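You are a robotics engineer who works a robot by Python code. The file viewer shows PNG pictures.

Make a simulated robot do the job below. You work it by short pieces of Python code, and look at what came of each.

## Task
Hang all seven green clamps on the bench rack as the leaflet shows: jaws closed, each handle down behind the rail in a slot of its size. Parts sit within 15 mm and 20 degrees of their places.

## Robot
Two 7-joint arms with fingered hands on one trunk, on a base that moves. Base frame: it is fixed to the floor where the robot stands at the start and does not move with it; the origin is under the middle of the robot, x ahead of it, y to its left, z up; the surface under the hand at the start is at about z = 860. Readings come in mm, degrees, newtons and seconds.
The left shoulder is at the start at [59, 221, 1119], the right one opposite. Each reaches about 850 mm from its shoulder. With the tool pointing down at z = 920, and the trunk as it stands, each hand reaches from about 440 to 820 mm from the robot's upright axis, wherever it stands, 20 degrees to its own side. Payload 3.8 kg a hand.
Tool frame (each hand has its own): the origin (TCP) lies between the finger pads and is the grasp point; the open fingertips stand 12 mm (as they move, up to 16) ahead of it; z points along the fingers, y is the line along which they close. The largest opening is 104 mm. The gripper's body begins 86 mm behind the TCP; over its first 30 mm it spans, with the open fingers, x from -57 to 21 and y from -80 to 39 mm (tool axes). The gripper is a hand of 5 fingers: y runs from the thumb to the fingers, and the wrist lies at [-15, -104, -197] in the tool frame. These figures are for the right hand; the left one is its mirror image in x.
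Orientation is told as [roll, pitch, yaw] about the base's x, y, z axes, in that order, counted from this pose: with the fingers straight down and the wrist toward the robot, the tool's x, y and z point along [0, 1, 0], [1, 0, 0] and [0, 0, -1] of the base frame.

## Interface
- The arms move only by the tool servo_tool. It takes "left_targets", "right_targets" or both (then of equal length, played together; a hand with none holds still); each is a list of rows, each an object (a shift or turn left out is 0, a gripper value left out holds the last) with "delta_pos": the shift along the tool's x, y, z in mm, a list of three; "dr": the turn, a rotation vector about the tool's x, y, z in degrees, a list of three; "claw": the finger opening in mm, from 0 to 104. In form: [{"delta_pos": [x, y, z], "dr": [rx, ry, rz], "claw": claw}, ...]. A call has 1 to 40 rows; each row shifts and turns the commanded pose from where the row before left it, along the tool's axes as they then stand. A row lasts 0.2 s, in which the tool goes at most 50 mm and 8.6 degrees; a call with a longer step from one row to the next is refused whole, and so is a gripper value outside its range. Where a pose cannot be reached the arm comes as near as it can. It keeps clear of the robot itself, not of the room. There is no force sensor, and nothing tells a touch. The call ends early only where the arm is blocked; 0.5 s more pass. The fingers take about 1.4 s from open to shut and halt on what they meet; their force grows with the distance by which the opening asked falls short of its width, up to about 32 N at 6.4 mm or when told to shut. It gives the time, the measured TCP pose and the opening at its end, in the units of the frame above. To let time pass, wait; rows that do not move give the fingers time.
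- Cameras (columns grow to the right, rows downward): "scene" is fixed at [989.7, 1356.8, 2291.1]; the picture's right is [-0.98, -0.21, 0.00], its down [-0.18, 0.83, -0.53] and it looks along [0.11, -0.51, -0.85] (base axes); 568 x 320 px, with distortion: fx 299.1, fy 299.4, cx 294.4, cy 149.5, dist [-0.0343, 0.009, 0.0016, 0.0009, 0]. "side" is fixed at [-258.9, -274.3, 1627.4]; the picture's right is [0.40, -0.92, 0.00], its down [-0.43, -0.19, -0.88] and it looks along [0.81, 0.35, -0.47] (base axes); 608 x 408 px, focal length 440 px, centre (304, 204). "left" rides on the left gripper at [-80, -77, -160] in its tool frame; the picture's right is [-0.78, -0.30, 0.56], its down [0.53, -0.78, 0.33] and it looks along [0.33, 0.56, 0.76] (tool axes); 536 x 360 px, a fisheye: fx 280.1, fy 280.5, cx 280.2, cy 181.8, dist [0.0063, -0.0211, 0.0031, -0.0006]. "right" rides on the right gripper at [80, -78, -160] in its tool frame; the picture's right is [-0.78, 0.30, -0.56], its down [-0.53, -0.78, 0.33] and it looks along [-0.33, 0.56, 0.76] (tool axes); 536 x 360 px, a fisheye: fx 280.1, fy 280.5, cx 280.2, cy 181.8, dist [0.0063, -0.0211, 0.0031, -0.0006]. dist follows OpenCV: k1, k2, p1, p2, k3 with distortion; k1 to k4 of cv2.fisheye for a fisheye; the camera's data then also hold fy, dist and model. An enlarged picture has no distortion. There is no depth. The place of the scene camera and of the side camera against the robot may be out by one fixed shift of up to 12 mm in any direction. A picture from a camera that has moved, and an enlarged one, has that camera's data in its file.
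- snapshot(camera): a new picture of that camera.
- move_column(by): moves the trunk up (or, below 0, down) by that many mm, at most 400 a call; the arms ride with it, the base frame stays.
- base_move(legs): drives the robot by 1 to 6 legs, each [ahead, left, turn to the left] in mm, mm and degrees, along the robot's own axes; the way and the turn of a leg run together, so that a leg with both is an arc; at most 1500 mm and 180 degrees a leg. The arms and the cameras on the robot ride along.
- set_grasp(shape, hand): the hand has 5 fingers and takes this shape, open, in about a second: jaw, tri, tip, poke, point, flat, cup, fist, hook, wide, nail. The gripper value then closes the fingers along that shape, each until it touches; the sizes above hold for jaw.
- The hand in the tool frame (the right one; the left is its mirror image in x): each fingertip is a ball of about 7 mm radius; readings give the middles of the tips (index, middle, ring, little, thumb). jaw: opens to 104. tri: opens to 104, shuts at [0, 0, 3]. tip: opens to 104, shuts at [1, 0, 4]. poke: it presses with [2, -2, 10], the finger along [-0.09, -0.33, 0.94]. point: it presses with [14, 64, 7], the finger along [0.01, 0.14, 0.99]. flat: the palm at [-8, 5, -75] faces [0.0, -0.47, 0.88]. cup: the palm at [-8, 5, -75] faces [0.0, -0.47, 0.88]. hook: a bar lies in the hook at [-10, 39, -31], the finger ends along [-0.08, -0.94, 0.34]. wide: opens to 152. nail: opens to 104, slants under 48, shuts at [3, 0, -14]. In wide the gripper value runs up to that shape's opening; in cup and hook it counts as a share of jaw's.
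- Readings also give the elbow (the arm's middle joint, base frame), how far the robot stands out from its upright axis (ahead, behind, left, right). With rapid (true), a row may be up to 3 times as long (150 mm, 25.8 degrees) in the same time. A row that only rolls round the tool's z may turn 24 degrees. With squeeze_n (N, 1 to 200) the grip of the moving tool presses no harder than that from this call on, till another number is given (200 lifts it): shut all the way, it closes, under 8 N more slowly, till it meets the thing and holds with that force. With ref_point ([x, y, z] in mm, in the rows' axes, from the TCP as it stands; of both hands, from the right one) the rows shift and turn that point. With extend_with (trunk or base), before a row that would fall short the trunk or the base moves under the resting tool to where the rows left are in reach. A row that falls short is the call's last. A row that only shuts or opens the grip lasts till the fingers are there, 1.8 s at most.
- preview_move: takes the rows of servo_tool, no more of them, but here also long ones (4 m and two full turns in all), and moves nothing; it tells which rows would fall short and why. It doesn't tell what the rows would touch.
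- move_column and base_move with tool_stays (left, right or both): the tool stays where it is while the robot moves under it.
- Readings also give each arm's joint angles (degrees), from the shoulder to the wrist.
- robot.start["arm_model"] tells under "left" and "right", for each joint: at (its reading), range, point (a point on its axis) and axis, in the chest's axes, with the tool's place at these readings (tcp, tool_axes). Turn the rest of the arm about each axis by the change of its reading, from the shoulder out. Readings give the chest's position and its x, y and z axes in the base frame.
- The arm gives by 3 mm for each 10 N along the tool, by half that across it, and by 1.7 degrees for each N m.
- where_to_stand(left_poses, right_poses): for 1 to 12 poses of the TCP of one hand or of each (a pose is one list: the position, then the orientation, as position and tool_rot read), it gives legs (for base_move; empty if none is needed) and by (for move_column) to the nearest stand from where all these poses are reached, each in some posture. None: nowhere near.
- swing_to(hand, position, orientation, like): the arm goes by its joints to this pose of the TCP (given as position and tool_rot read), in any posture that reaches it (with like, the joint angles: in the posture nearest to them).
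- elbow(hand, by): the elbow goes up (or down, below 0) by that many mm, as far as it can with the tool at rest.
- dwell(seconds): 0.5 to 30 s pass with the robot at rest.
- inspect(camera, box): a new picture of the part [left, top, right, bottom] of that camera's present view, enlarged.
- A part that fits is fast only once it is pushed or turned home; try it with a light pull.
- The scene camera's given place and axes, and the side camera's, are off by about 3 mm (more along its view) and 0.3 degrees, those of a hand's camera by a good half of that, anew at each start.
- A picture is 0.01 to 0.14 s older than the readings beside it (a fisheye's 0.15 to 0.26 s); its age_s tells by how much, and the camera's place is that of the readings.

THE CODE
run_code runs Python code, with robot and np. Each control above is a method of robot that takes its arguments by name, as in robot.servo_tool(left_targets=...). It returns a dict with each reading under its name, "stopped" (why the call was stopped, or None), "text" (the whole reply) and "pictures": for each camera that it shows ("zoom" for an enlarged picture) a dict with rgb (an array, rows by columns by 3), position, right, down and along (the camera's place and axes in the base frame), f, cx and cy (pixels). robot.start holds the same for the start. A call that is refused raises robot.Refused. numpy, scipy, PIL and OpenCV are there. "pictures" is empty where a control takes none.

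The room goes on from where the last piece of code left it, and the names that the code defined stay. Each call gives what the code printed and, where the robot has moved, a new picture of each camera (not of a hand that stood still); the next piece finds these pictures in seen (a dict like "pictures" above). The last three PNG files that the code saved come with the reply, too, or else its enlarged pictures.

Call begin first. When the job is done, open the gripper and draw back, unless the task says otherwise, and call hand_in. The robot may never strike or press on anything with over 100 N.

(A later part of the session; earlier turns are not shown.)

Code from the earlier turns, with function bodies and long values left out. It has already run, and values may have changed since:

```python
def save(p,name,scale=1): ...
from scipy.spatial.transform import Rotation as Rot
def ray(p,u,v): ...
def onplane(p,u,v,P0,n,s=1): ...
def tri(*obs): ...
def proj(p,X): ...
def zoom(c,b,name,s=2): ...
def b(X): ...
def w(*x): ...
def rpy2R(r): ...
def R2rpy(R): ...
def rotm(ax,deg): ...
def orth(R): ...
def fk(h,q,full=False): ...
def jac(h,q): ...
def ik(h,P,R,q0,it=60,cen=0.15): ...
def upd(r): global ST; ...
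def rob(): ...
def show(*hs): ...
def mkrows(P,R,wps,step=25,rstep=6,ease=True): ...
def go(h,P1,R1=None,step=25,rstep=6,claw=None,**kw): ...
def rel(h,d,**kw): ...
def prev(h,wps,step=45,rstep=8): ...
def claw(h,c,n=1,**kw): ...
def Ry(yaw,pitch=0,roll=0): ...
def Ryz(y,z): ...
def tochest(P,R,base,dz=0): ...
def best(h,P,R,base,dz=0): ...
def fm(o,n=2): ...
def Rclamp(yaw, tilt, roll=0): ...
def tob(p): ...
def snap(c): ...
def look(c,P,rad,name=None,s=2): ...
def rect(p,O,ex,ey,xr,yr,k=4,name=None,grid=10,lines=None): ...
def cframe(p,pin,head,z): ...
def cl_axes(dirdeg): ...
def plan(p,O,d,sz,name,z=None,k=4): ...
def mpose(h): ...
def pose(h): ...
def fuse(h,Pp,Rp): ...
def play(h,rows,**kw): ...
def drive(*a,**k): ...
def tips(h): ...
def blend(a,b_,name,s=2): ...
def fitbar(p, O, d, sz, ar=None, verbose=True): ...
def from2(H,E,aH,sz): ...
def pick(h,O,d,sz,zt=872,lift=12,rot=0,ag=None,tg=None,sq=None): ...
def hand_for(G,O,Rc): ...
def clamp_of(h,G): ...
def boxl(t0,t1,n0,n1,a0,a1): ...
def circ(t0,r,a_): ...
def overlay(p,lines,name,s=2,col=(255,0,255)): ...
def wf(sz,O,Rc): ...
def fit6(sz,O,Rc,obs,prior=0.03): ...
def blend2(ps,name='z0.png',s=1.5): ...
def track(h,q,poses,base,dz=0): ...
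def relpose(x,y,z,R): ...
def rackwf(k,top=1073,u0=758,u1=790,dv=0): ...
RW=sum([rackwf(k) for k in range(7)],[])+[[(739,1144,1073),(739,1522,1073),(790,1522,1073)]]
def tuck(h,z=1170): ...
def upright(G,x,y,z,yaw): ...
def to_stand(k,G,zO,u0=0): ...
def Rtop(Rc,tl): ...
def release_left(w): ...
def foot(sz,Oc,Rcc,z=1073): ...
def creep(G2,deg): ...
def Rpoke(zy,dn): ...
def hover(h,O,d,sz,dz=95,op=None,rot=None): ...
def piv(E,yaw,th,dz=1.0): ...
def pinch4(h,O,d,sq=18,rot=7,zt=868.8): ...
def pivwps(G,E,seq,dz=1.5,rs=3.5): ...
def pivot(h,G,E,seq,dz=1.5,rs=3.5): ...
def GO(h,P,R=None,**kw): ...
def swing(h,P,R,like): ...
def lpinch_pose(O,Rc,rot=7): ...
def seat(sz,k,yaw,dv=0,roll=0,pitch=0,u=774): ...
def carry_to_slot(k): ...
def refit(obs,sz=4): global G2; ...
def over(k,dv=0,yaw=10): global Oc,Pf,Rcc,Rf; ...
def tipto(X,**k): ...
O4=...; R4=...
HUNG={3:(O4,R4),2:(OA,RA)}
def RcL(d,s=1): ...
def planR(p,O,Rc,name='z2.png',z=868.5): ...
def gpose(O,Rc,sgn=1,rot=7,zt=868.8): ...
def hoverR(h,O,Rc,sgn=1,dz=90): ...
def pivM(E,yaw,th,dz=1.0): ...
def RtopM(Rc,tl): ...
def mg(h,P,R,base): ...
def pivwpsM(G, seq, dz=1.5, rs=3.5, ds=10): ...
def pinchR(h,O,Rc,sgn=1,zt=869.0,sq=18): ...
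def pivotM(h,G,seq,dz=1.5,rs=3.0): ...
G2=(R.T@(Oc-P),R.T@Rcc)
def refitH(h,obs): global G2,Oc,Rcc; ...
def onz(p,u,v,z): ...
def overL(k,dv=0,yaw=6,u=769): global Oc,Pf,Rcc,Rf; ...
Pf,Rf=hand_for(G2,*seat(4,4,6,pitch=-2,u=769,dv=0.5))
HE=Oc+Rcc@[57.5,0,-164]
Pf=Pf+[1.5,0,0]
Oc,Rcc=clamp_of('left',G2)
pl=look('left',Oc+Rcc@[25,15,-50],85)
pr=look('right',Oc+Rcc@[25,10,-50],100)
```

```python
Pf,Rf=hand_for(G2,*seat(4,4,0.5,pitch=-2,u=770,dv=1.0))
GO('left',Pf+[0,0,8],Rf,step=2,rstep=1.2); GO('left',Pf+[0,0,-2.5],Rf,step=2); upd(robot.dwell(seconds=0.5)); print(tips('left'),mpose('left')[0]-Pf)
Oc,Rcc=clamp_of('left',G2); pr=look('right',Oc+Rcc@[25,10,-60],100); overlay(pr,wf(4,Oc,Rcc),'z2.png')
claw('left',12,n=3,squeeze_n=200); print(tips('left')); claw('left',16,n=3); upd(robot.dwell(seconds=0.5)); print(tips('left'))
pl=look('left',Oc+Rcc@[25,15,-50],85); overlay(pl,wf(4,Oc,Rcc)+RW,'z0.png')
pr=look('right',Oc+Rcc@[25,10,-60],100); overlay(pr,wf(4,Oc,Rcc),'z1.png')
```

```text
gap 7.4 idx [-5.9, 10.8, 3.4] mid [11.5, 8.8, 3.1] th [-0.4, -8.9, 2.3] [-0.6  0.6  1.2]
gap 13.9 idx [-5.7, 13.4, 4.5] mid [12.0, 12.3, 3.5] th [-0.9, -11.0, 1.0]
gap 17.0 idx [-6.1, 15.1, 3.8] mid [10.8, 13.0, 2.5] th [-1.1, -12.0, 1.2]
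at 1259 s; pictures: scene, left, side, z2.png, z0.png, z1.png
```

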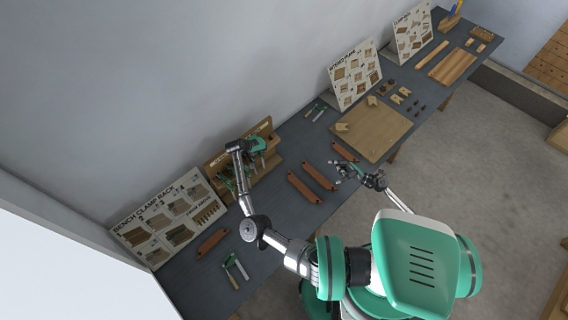

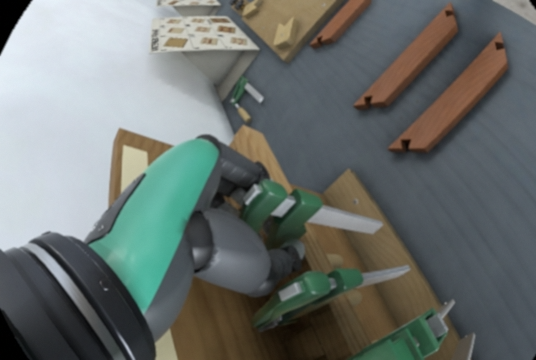

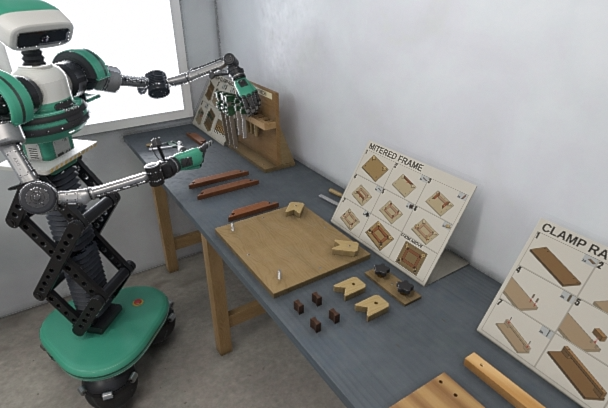

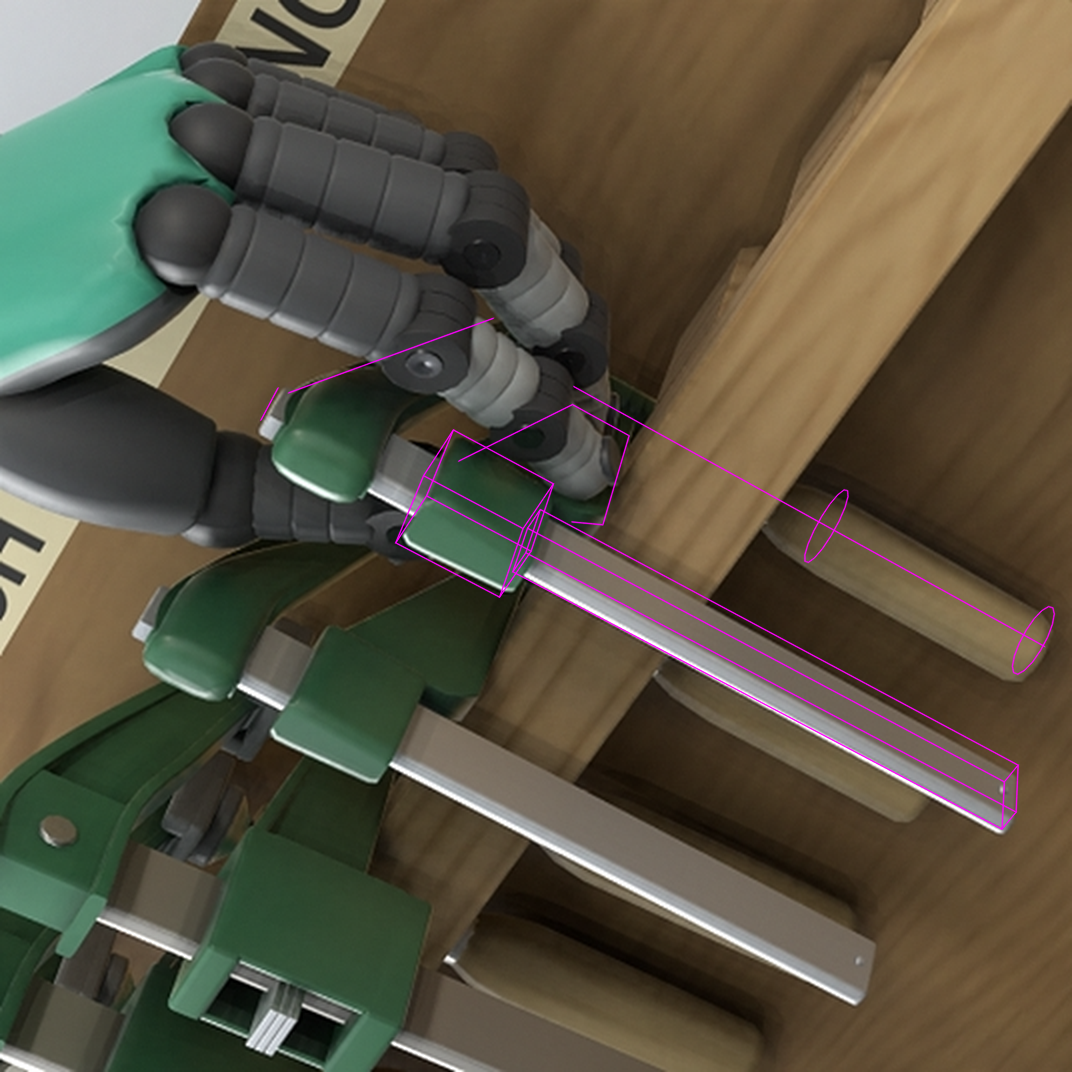

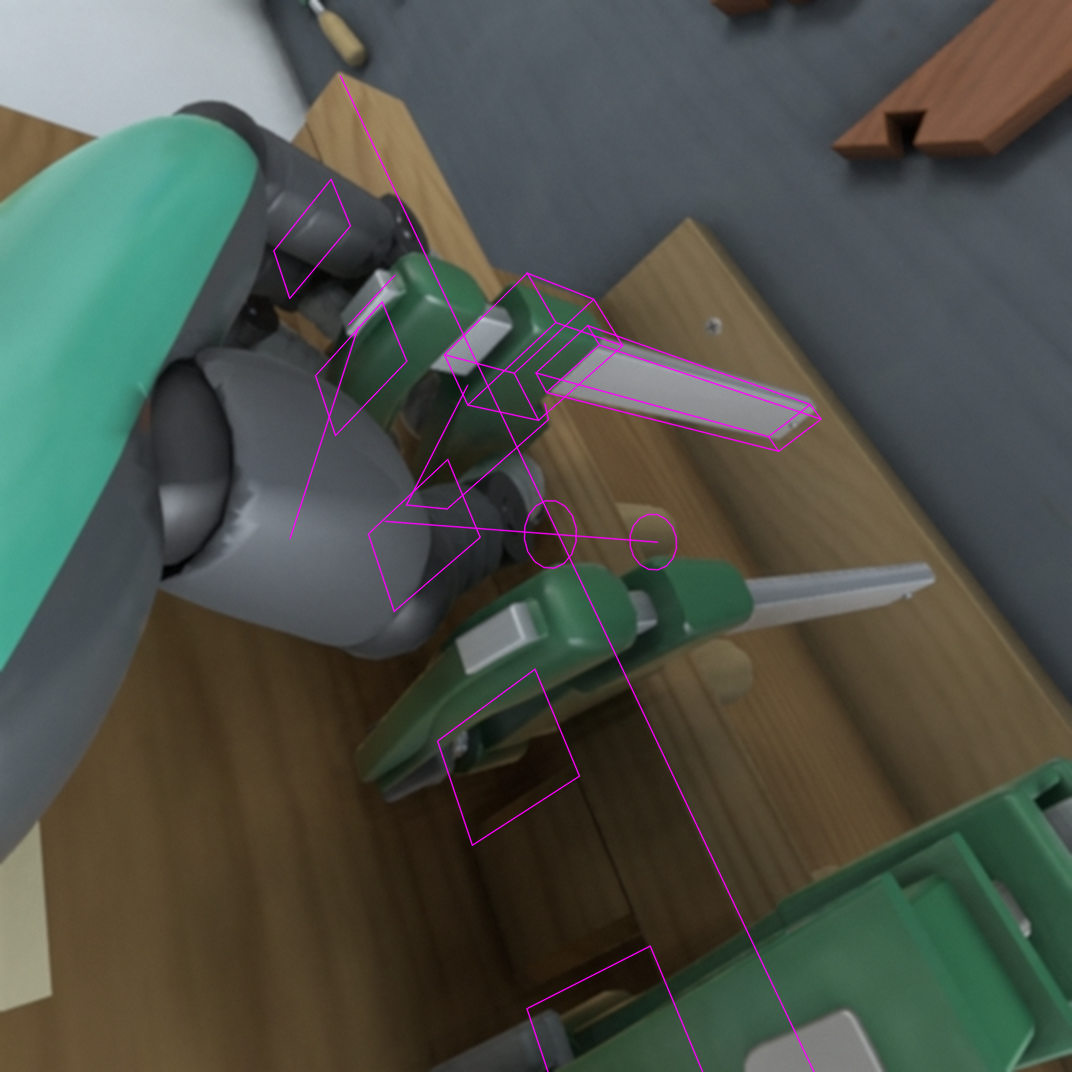

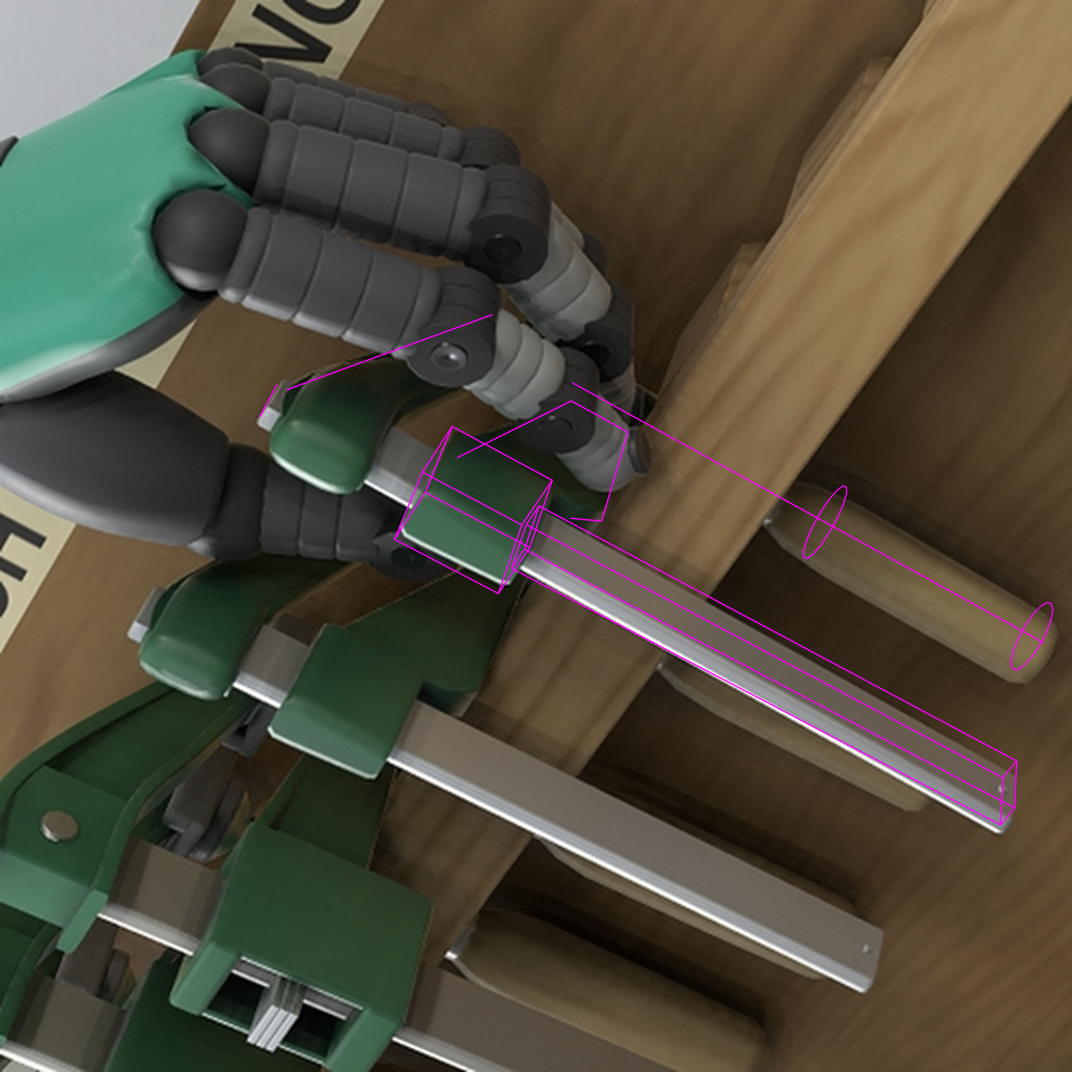

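```python
P,R=pose('left'); z=R[:,2]
GO('left',P-14*z,R,step=2.5); claw('left',21,n=2); print(tips('left'))
GO('left',P-32*z+[0,1,0],R,step=2.5); upd(robot.dwell(seconds=0.5)); print(tips('left'))
pr=look('right',Oc+Rcc@[25,10,-60],100); overlay(pr,wf(4,Oc,Rcc),'z2.png')
GO('left',P-52*z+[0,1,0],R,step=3); GO('left',P-78*z,R,step=6); GO('left',P-78*z+[-90,-10,20],R,step=12); upd(robot.dwell(seconds=0.5))
pl=look('left',[735,1310,1080],110); overlay(pl,wf(4,Oc,Rcc)+wf(4,O4,R4),'z0.png')
pr=look('right',[735,1310,1060],115); overlay(pr,wf(4,Oc,Rcc)+wf(4,O4,R4),'z1.png')
```

```text
gap 18.9 idx [-6.3, 18.4, 4.4] mid [10.1, 17.9, 4.0] th [-0.3, -17.7, 3.3]
gap 19.0 idx [-6.3, 18.4, 4.4] mid [10.1, 17.9, 4.0] th [-0.3, -17.7, 3.3]
at 1272 s; pictures: scene, left, side, z2.png, z0.png, z1.png
```

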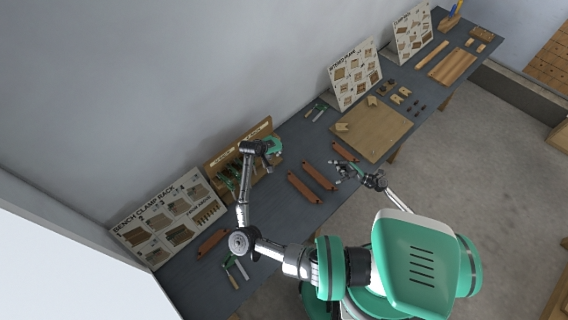

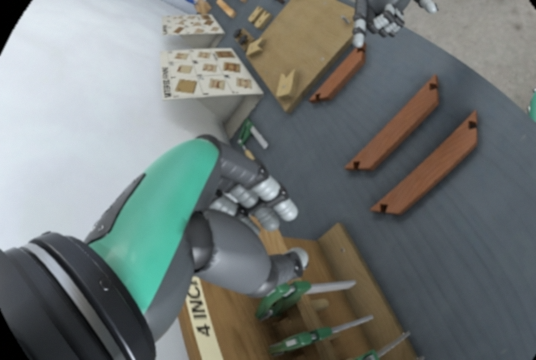

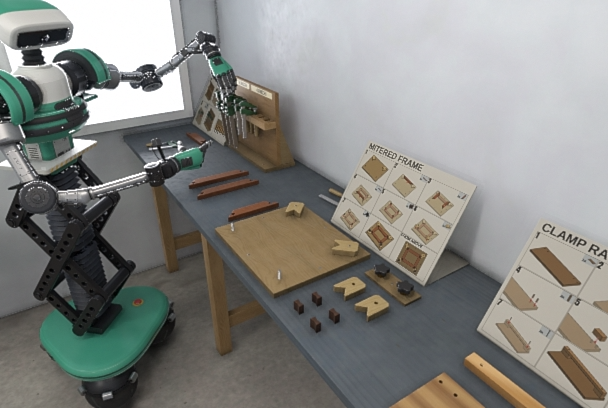

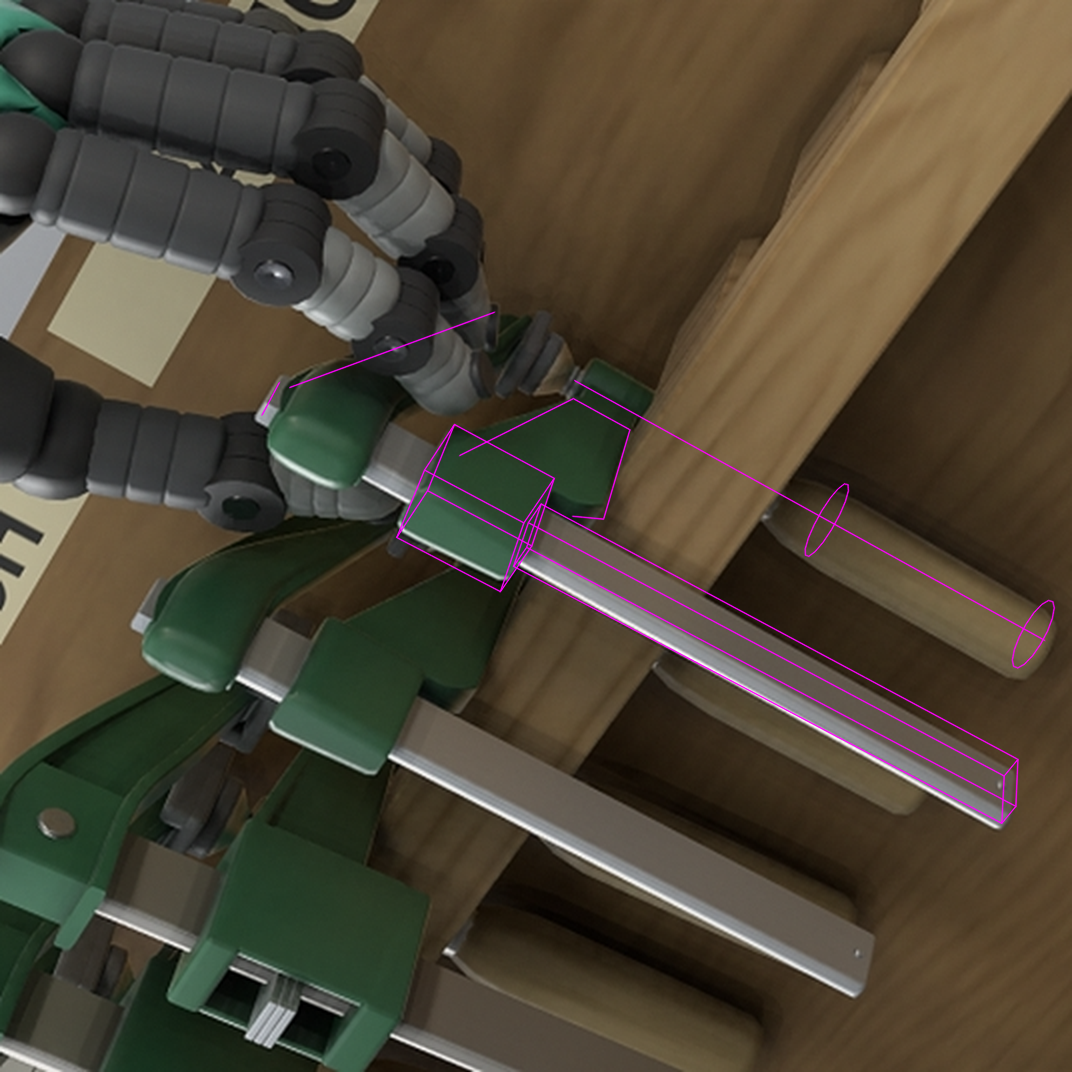

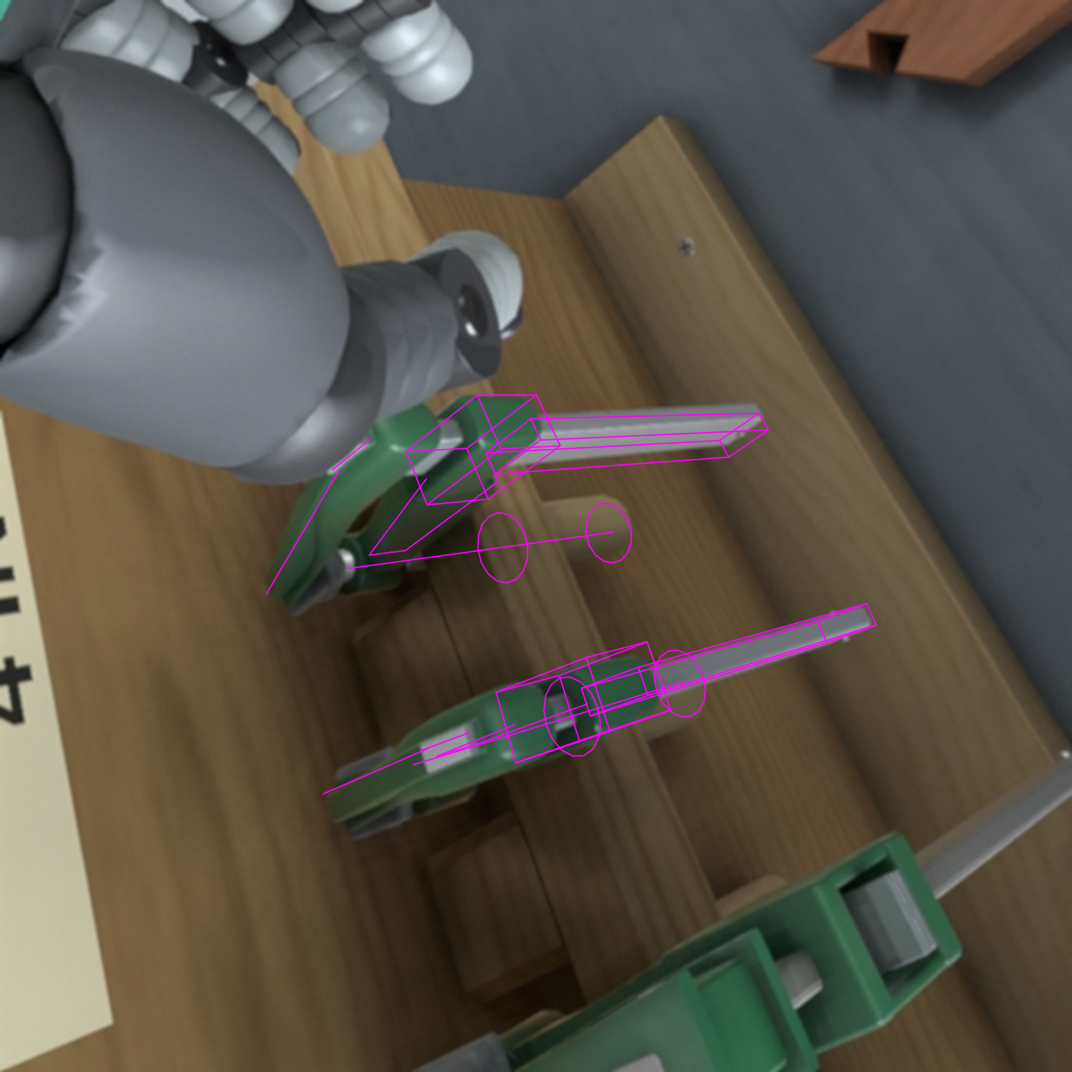

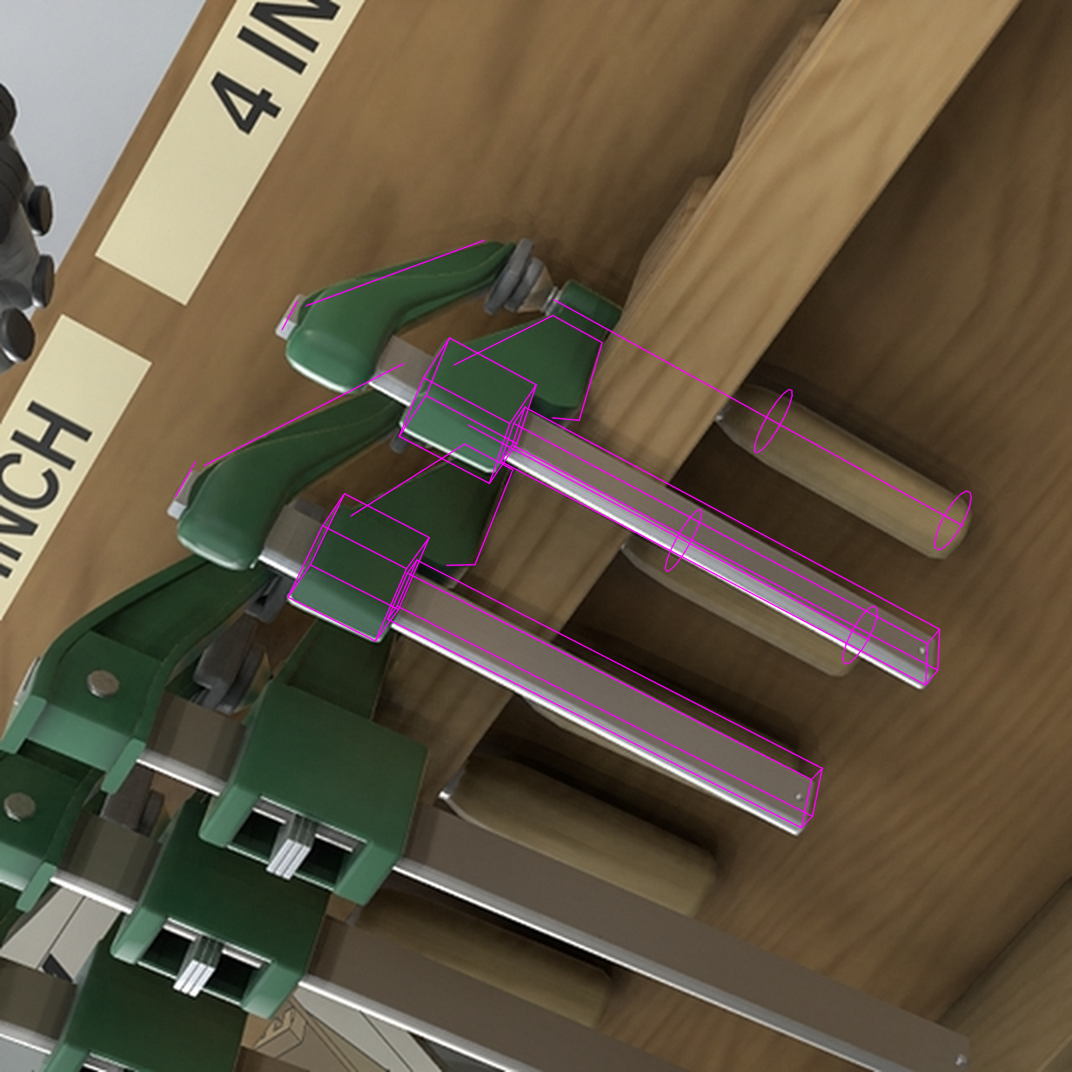

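```python
HUNG[4]=(Oc,Rcc)
P,R=pose('left'); GO('left',[500,1300,1200],R,step=20)
GO('right',*relpose(430,-250,1150,Ry(20,0,40)),step=25)
GO('left',*relpose(400,200,1150,Ry(-15,0,-85)),step=25); show()
O1_=np.array([550.3,1648.8,866.5]); Rc1=RcL(-8.06,1); PG,RG=gpose(O1_,Rc1,1,zt=871)
for base in ([0,1350,35],[0,1380,40],[-20,1380,30]):
    base=np.array(base,float)
    print(base,[[(round(m),np.round(q).astype(int).tolist()) for m,q in best('right',X,Rr,base)][:3] for X,Rr in ((PG,RG),(np.array([540,1300,875.]),Ry(7)))])
```

```text
t 1282.1 robot [   0.6 1327.3  -43.6] chest [ -13. 1344. 1280.] travel [-351.0, 105.0] out [495.0, 376.0, 508.0, 575.0]
left [ 427.9 1196.4 1150. ] rpy [-85.   -0.  -58.7] gap 19.1 q [ -4.  47.  11. 110. 126. -63.  17.] elbow [ 324. 1626. 1085.]
right [ 139.2  849.2 1150.3] rpy [ 40.    0.  -23.6] gap 94.3 q [ 32.  83. -25. 108. 122. -58.   7.] elbow [-304.  914. 1254.]
[   0. 1350.   35.] [[(30, [47, 7, -43, 50, 55, -56, -34]), (27, [46, 6, -40, 50, -127, 57, 145]), (25, [81, 12, -122, 50, -48, 26, 143])], [(27, [-7, 63, -20, 117, 19, -67, 71]), (27, [-13, 14, 10, 117, 1, -75, 26])]]
[   0. 1380.   40.] [[(42, [38, 19, -37, 68, 53, -59, -29]), (25, [34, 14, -28, 67, -134, 64, 147]), (13, [90, 23, -134, 68, -41, 17, 144])], [(22, [-21, 13, 21, 122, 5, -72, 22]), (22, [-35, 61, 7, 122, 18, -63, 69]), (5, [-40, 80, 3, 122, -159, 57, -92])]]
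[ -20. 1380.   30.] [[(33, [76, 10, -112, 44, -54, 33, 137]), (27, [50, 4, -45, 44, 60, -56, -42]), (27, [50, 4, -43, 44, -121, 56, 138])], [(33, [1, 61, -25, 111, 22, -63, 64]), (33, [-7, 18, 7, 111, 5, -73, 23]), (10, [22, 72, -52, 111, -154, 59, -103])]]
at 1282 s; pictures: scene, right, left, side
```

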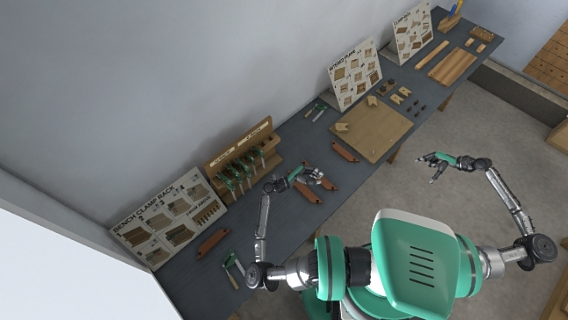

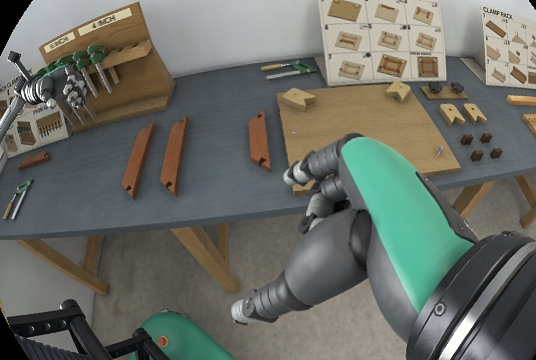

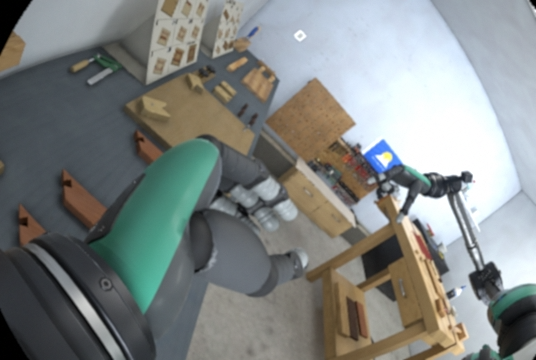

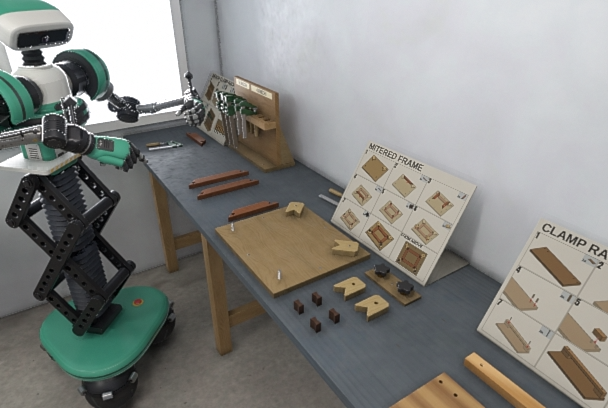

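```python
r=drive(-10,1375,38,turn_first=True); print(r.get('stopped')); show()
GO('right',PG+[0,0,200],RG,step=25); claw('right',100,n=2,squeeze_n=200); GO('right',PG+[0,0,90],RG,step=18,claw=92); upd(robot.dwell(seconds=1)); show(); print(tips('right'))
p=look('right',O1_-75*Rc1[:,2]+25*Rc1[:,0],110); planR(p,O1_,Rc1)
rows=mkrows(*pose('right'),[(PG,RG),(np.array([520,1500,879.]),Ry(50)),(np.array([540,1300,879.]),Ry(7))],25,6,ease=False); print(len(rows),robot.preview_move(right_targets=rows)['text'][:300])
```

```text
STOPPED: stopped in leg 2: the robot was blocked (the scanner: something stands in an arm's way); the commanded pose is now the measured one
stopped in leg 2: the robot was blocked (the scanner: something stands in an arm's way); the commanded pose is now the measured one
t 1289.9 robot [ -10.3 1377.1   38.3] chest [ -25.2 1362.8 1280.5] travel [-351.0, 105.0] out [495.0, 384.0, 507.0, 576.0]
left [ 183.5 1777.5 1150.4] rpy [-84.8   0.   22.9] gap 19.1 q [ -4.  47.  11. 110. 126. -63.  17.] elbow [-256. 1734. 1082.]
right [ 486.  1441.6 1150.8] rpy [40.1  0.1 58.1] gap 94.3 q [ 32.  83. -25. 108. 122. -58.   7.] elbow [ 356. 1016. 1250.]
t 1297.4 robot [ -10.3 1377.1   38.3] chest [ -25.2 1362.6 1280.9] travel [-351.0, 105.0] out [656.0, 384.0, 507.0, 411.0]
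left [ 183.4 1777.5 1150.4] rpy [-84.8   0.   22.9] gap 19.1 q [ -4.  47.  11. 110. 126. -63.  17.] elbow [-258. 1739. 1081.]
right [ 502.7 1683.4  960.9] rpy [-0.   0.1 89. ] gap 92.9 q [ 59.  27. -57.  72.  68. -60. -18.] elbow [ 392. 1274. 1144.]
gap 92.9 idx [0.5, 50.3, 4.9] mid [-9.1, -4.1, -47.3] th [0.5, -53.9, 2.8]
21 every row is in reach
right fingertips at the last pose, as now bent (base frame): [[1207.0, 773.0, 874.0], [1154.0, 788.0, 925.0], [1145.0, 775.0, 933.0], [1139.0, 766.0, 940.0], [1114.0, 818.0, 875.0]]
at 1297 s; pictures: scene, right, left, side, z2.png
```

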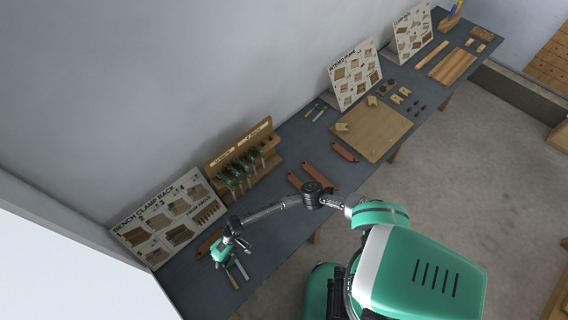

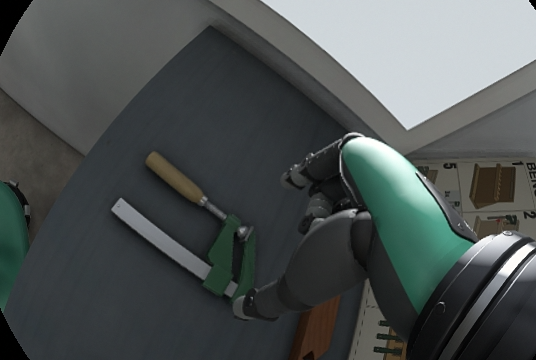

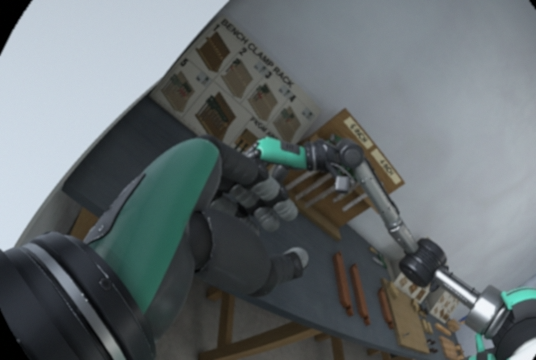

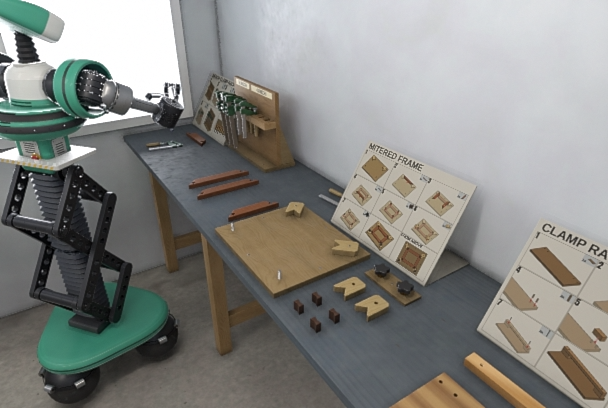

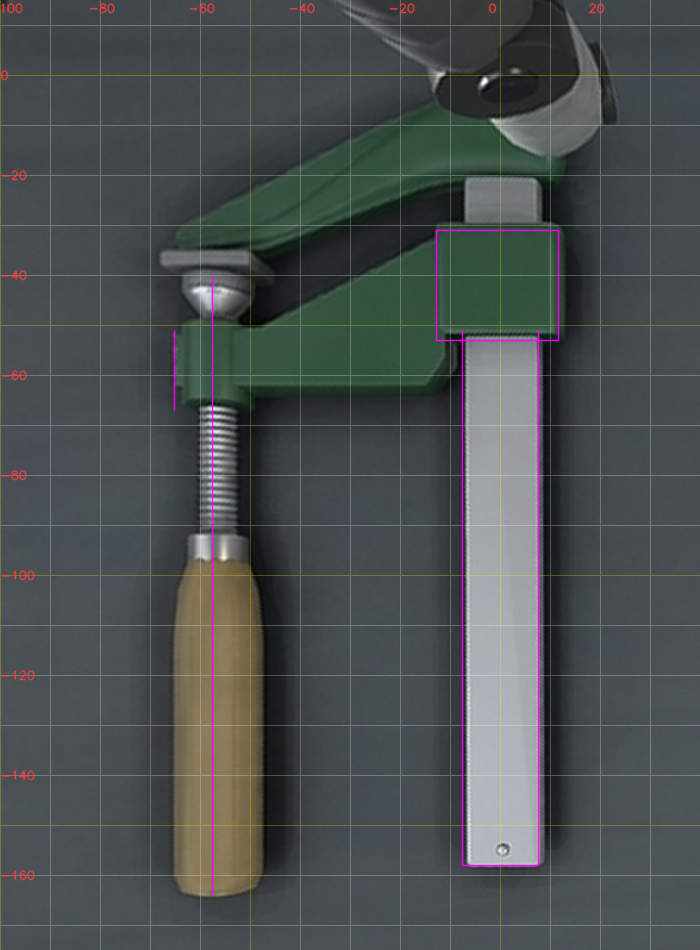

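```python
P,R=pose('left'); GO('left',P+[-10,-70,20],R,step=15); show()
O1_=O1_-0.7*Rc1[:,0]+0.7*Rc1[:,2]
def pinchR(h,O,Rc,sgn=1,zt=870.3,sq=18):
    PG,RG=gpose(O,Rc,sgn,zt=zt)
    GO(h,PG+[0,0,25],RG,step=15); print(tips(h)); GO(h,PG+[0,0,6],RG,step=5); print(mpose(h)[0]-PG,tips(h)); GO(h,PG,RG,step=2); print(mpose(h)[0]-PG,tips(h))
    claw(h,45,n=5,squeeze_n=sq); upd(robot.dwell(seconds=0.5)); print(mpose(h)[0]-PG,tips(h))
    P,R=pose(h); return (R.T@(O-P),R.T@Rc)
G=pinchR('right',O1_,Rc1)
P,R=pose('right'); GO('right',P+[0,0,7],R,step=2.5); upd(robot.dwell(seconds=0.5)); print(tips('right'))
Oc,Rcc=clamp_of('right',G); pr=look('right',Oc+Rcc@[25,0,-85],100); overlay(pr,wf(4,Oc,Rcc),'z1.png')
```

```text
t 1299.1 robot [ -10.3 1377.1   38.3] chest [ -25.6 1363.  1281. ] travel [-351.0, 105.0] out [656.0, 384.0, 511.0, 410.0]
left [ 172.8 1707.4 1170.2] rpy [-84.8   0.   22.9] gap 19.1 q [-15.  46.  16. 126. 122. -56.  24.] elbow [-287. 1713. 1084.]
right [ 502.7 1683.4  960.9] rpy [-0.   0.1 89. ] gap 92.9 q [ 59.  27. -57.  72.  68. -60. -18.] elbow [ 392. 1274. 1144.]
gap 92.9 idx [0.5, 50.3, 4.9] mid [-9.1, -4.1, -47.3] th [0.5, -53.9, 2.8]
[-0.6 -0.4  6.3] gap 92.9 idx [0.5, 50.3, 4.9] mid [-9.1, -4.1, -47.3] th [0.5, -53.9, 2.8]
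[-0.4  1.5  1.1] gap 92.9 idx [0.3, 49.8, 5.1] mid [-9.1, -4.1, -47.3] th [0.5, -53.9, 2.8]
[-0.3  1.9  0.9] gap 69.9 idx [0.6, 44.3, 4.0] mid [-8.6, -3.7, -57.7] th [-0.4, -40.8, 3.0]
gap 69.8 idx [0.6, 44.3, 4.0] mid [-8.2, -3.2, -60.1] th [-0.4, -40.8, 3.0]
at 1309 s; pictures: scene, right, left, side, z1.png
```

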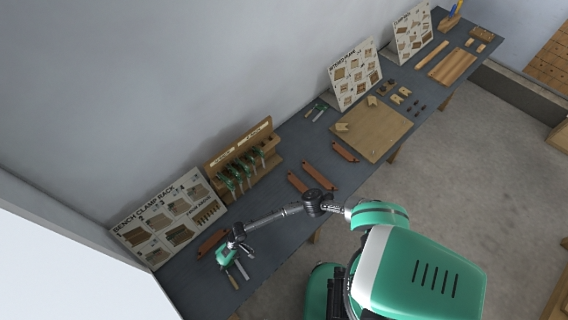

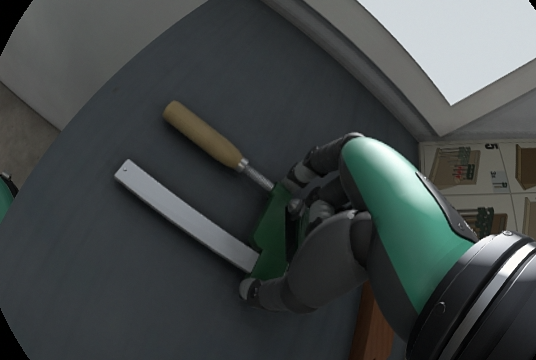

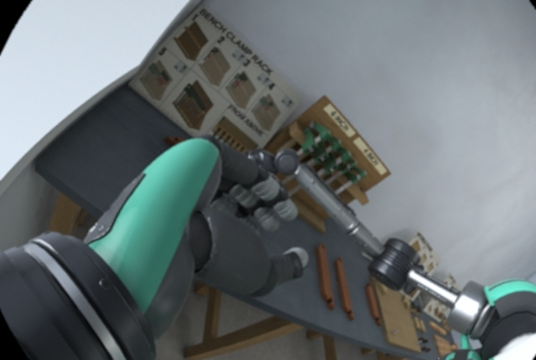

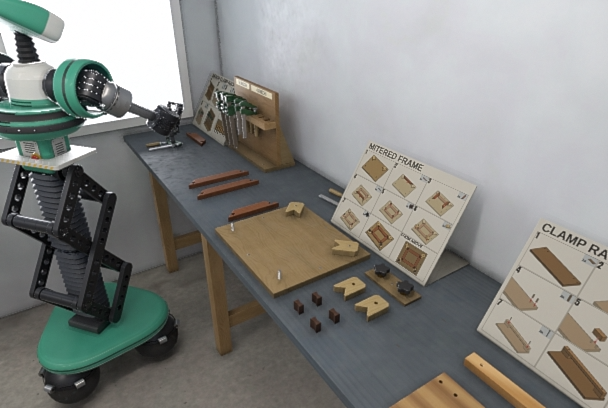

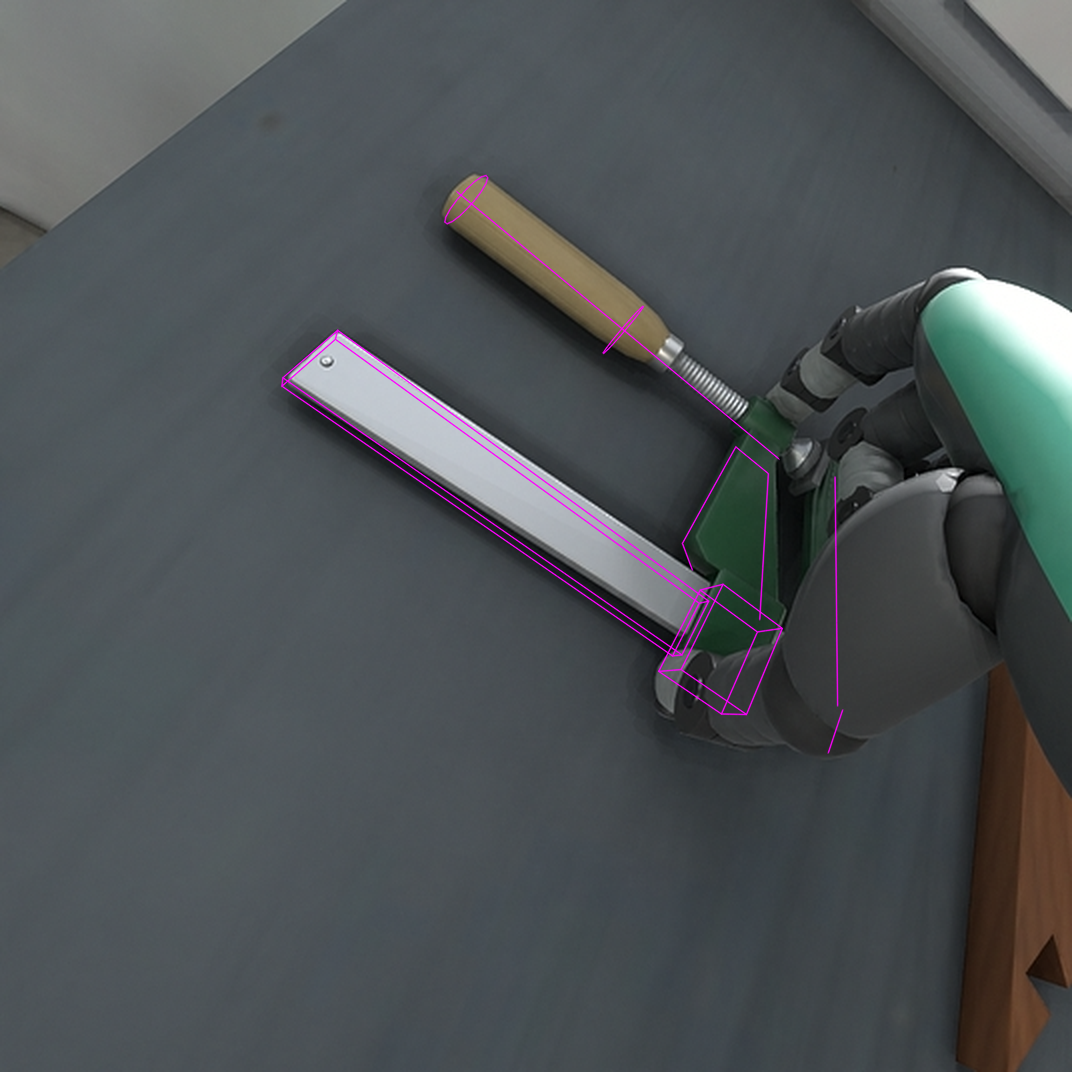

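```python
P,R=pose('right'); z0=P[2]
rows=mkrows(P,R,[(np.array([505,1640,z0]),Ry(84)),(np.array([520,1500,z0]),Ry(50)),(np.array([538,1320,z0]),Ry(10)),(np.array([540,1305,z0]),Ry(7))],11,3,ease=False)
print(len(rows)); tx=robot.preview_move(right_targets=rows[:40])['text']; print(tx[:100])
if 'every row' in tx:
    play('right',rows); upd(robot.dwell(seconds=0.5)); print(tips('right')); show()
    Oc,Rcc=clamp_of('right',G); pr=look('right',Oc+Rcc@[25,0,-85],120); overlay(pr,wf(4,Oc,Rcc),'z1.png')
```

```text
36
every row is in reach
right fingertips at the last pose, as now bent (base frame): [[1205.0, 778.0, 
gap 71.7 idx [0.6, 44.3, 4.0] mid [-8.2, -3.2, -60.1] th [0.5, -41.1, 3.5]
t 1316.8 robot [ -10.3 1377.1   38.3] chest [ -26.2 1363.1 1279.4] travel [-351.0, 105.0] out [443.0, 384.0, 511.0, 579.0]
left [ 172.8 1707.4 1170.2] rpy [-84.8   0.   22.9] gap 19.1 q [-14.  46.  16. 126. 122. -56.  24.] elbow [-285. 1715. 1082.]
right [ 540.  1304.2  878.1] rpy [0. 0. 7.] gap 71.7 q [  7.  84. -40. 119.  24. -57.  90.] elbow [ 342. 1003. 1230.]
at 1317 s; pictures: scene, right, side, z1.png
```

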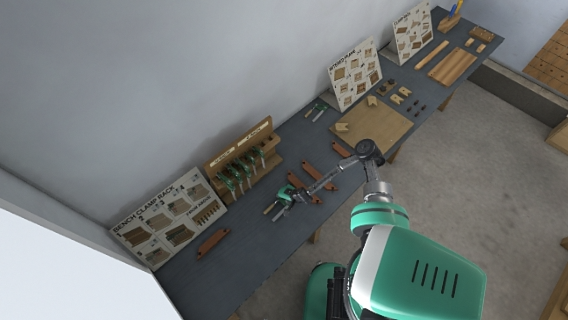

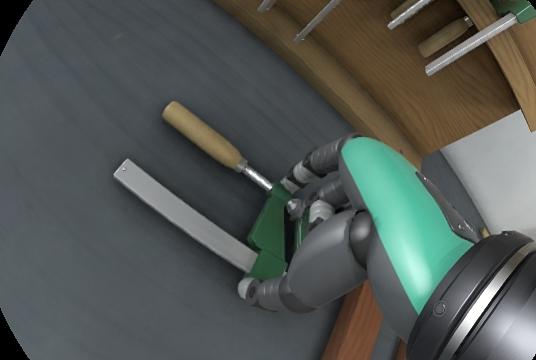

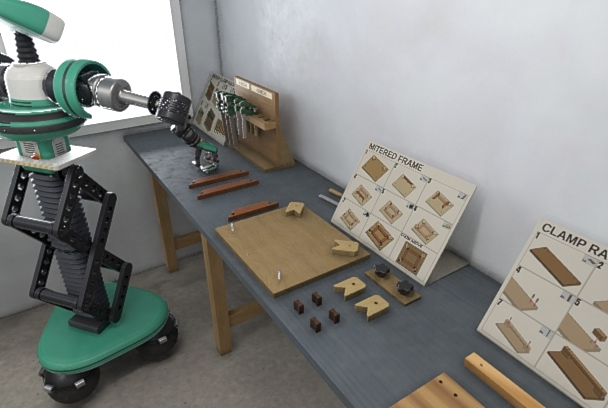

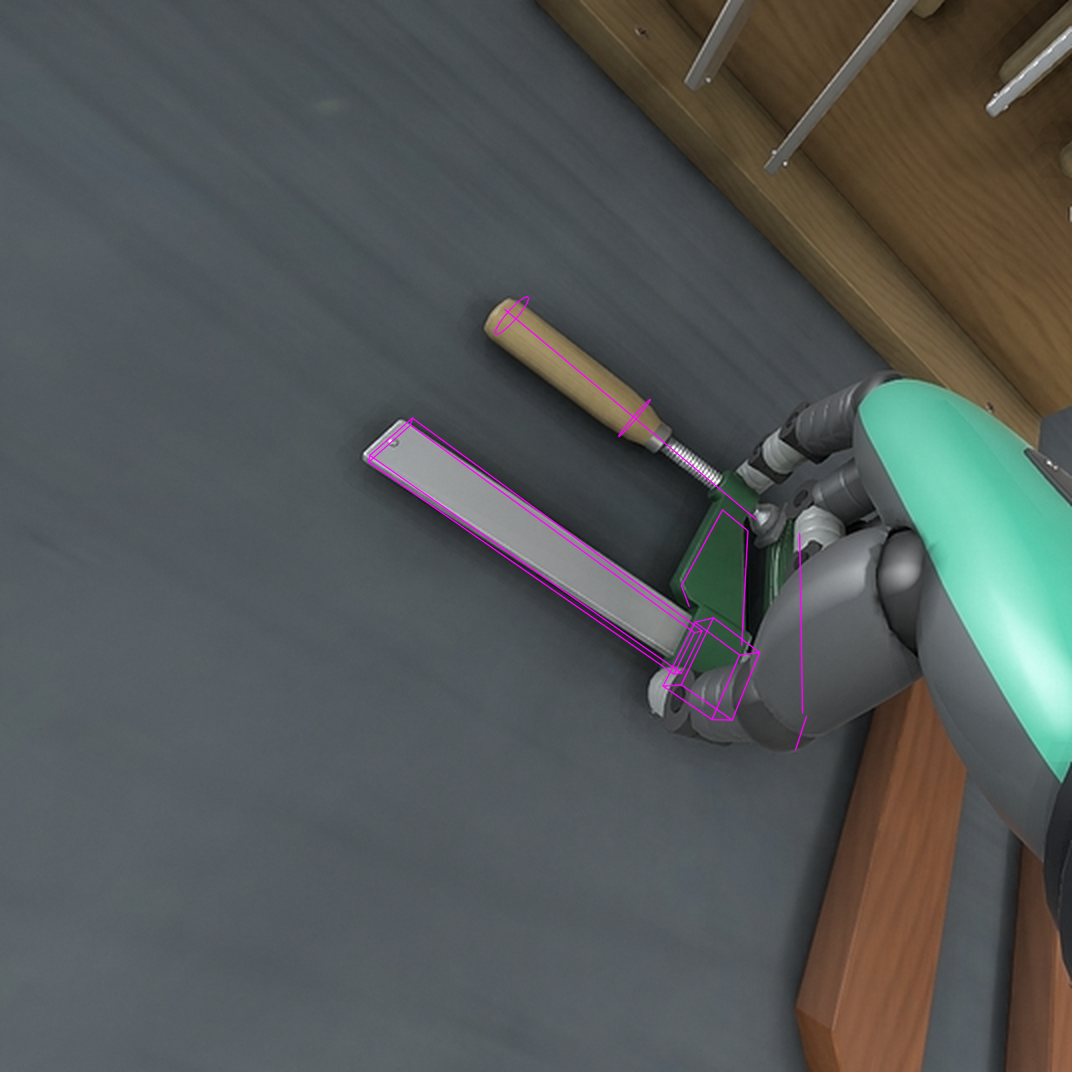

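```python
P,R=pose('right'); GO('right',[P[0],P[1],871.0],R,step=2.5); upd(robot.dwell(seconds=0.5))
Oc,Rcc=clamp_of('right',G); claw('right',84,n=2,squeeze_n=200); claw('right',94,n=3)
GO('right',[P[0],P[1],892],R,step=5); GO('right',[P[0]-10,P[1],965],R,step=15); upd(robot.dwell(seconds=0.5))
d1=np.degrees(np.arctan2(Rcc[1,2],Rcc[0,2])); O1_=np.array([Oc[0],Oc[1],866.5]); Rc1=RcL(d1,1); print(O1_,d1)
p=look('right',O1_-75*Rc1[:,2]+25*Rc1[:,0],110); planR(p,O1_,Rc1)
GO('right',[480,1320,1100],Ry(50),step=25); GO('right',*relpose(380,-330,1230,Ry(60,-10)),step=25); upd(robot.set_grasp(shape='jaw',hand='right')); upd(robot.set_grasp(shape='tip',hand='left')); show()
PG,RG=gpose(O1_,Rc1,1,zt=870.3); E1=O1_+Rc1@[57.5,0,-161]; Gt=(RG.T@(O1_-PG),RG.T@Rc1)
for base in ([-10,1330,0],[0,1300,-5],[0,1330,5]):
    base=np.array(base,float); Oh,Rh=piv(E1,-18,55)
    print(base,'pinch',mg('left',PG,RG,base),'piv',mg('left',*hand_for(Gt,Oh,Rh),base),'top',mg('right',Oh+Rh@[26.5,0,-48.5],Rtop(Rh,10),base))
```

```text
[ 511.9 1252.2  866.5] -90.03460535388446
t 1333.0 robot [ -10.3 1377.1   38.3] chest [ -26.5 1363.  1279.7] travel [-351.0, 105.0] out [454.0, 384.0, 511.0, 575.0]
left [ 172.8 1707.4 1170.2] rpy [-84.8   0.   22.9] gap 90.9 q [-15.  46.  16. 126. 122. -56.  24.] elbow [-288. 1713. 1081.]
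right [ 492.5 1353.  1229.9] rpy [  0.1 -10.   98.3] gap 101.2 q [ 52.  99. -32. 110. 135. -71. -46.] elbow [ 317.  979. 1314.]
[ -10. 1330.    0.] pinch (30, [78, 7, -114, 72, -134, 59, -84]) piv (60, [39, 37, -53, 80, 97, -41, 18]) top (58, [51, 37, -76, 86, -55, 16, 104])
[   0. 1300.   -5.] pinch (25, [79, 21, -114, 85, -139, 62, -80]) piv (38, [14, 15, -2, 88, 65, -71, 12]) top (50, [55, 27, -82, 82, -57, 14, 107])
[   0. 1330.    5.] pinch (25, [78, 2, -115, 69, -133, 58, -86]) piv (57, [46, 34, -63, 78, 103, -39, 16]) top (50, [51, 45, -79, 94, -52, 10, 104])
at 1333 s; pictures: scene, right, left, side, z2.png
```

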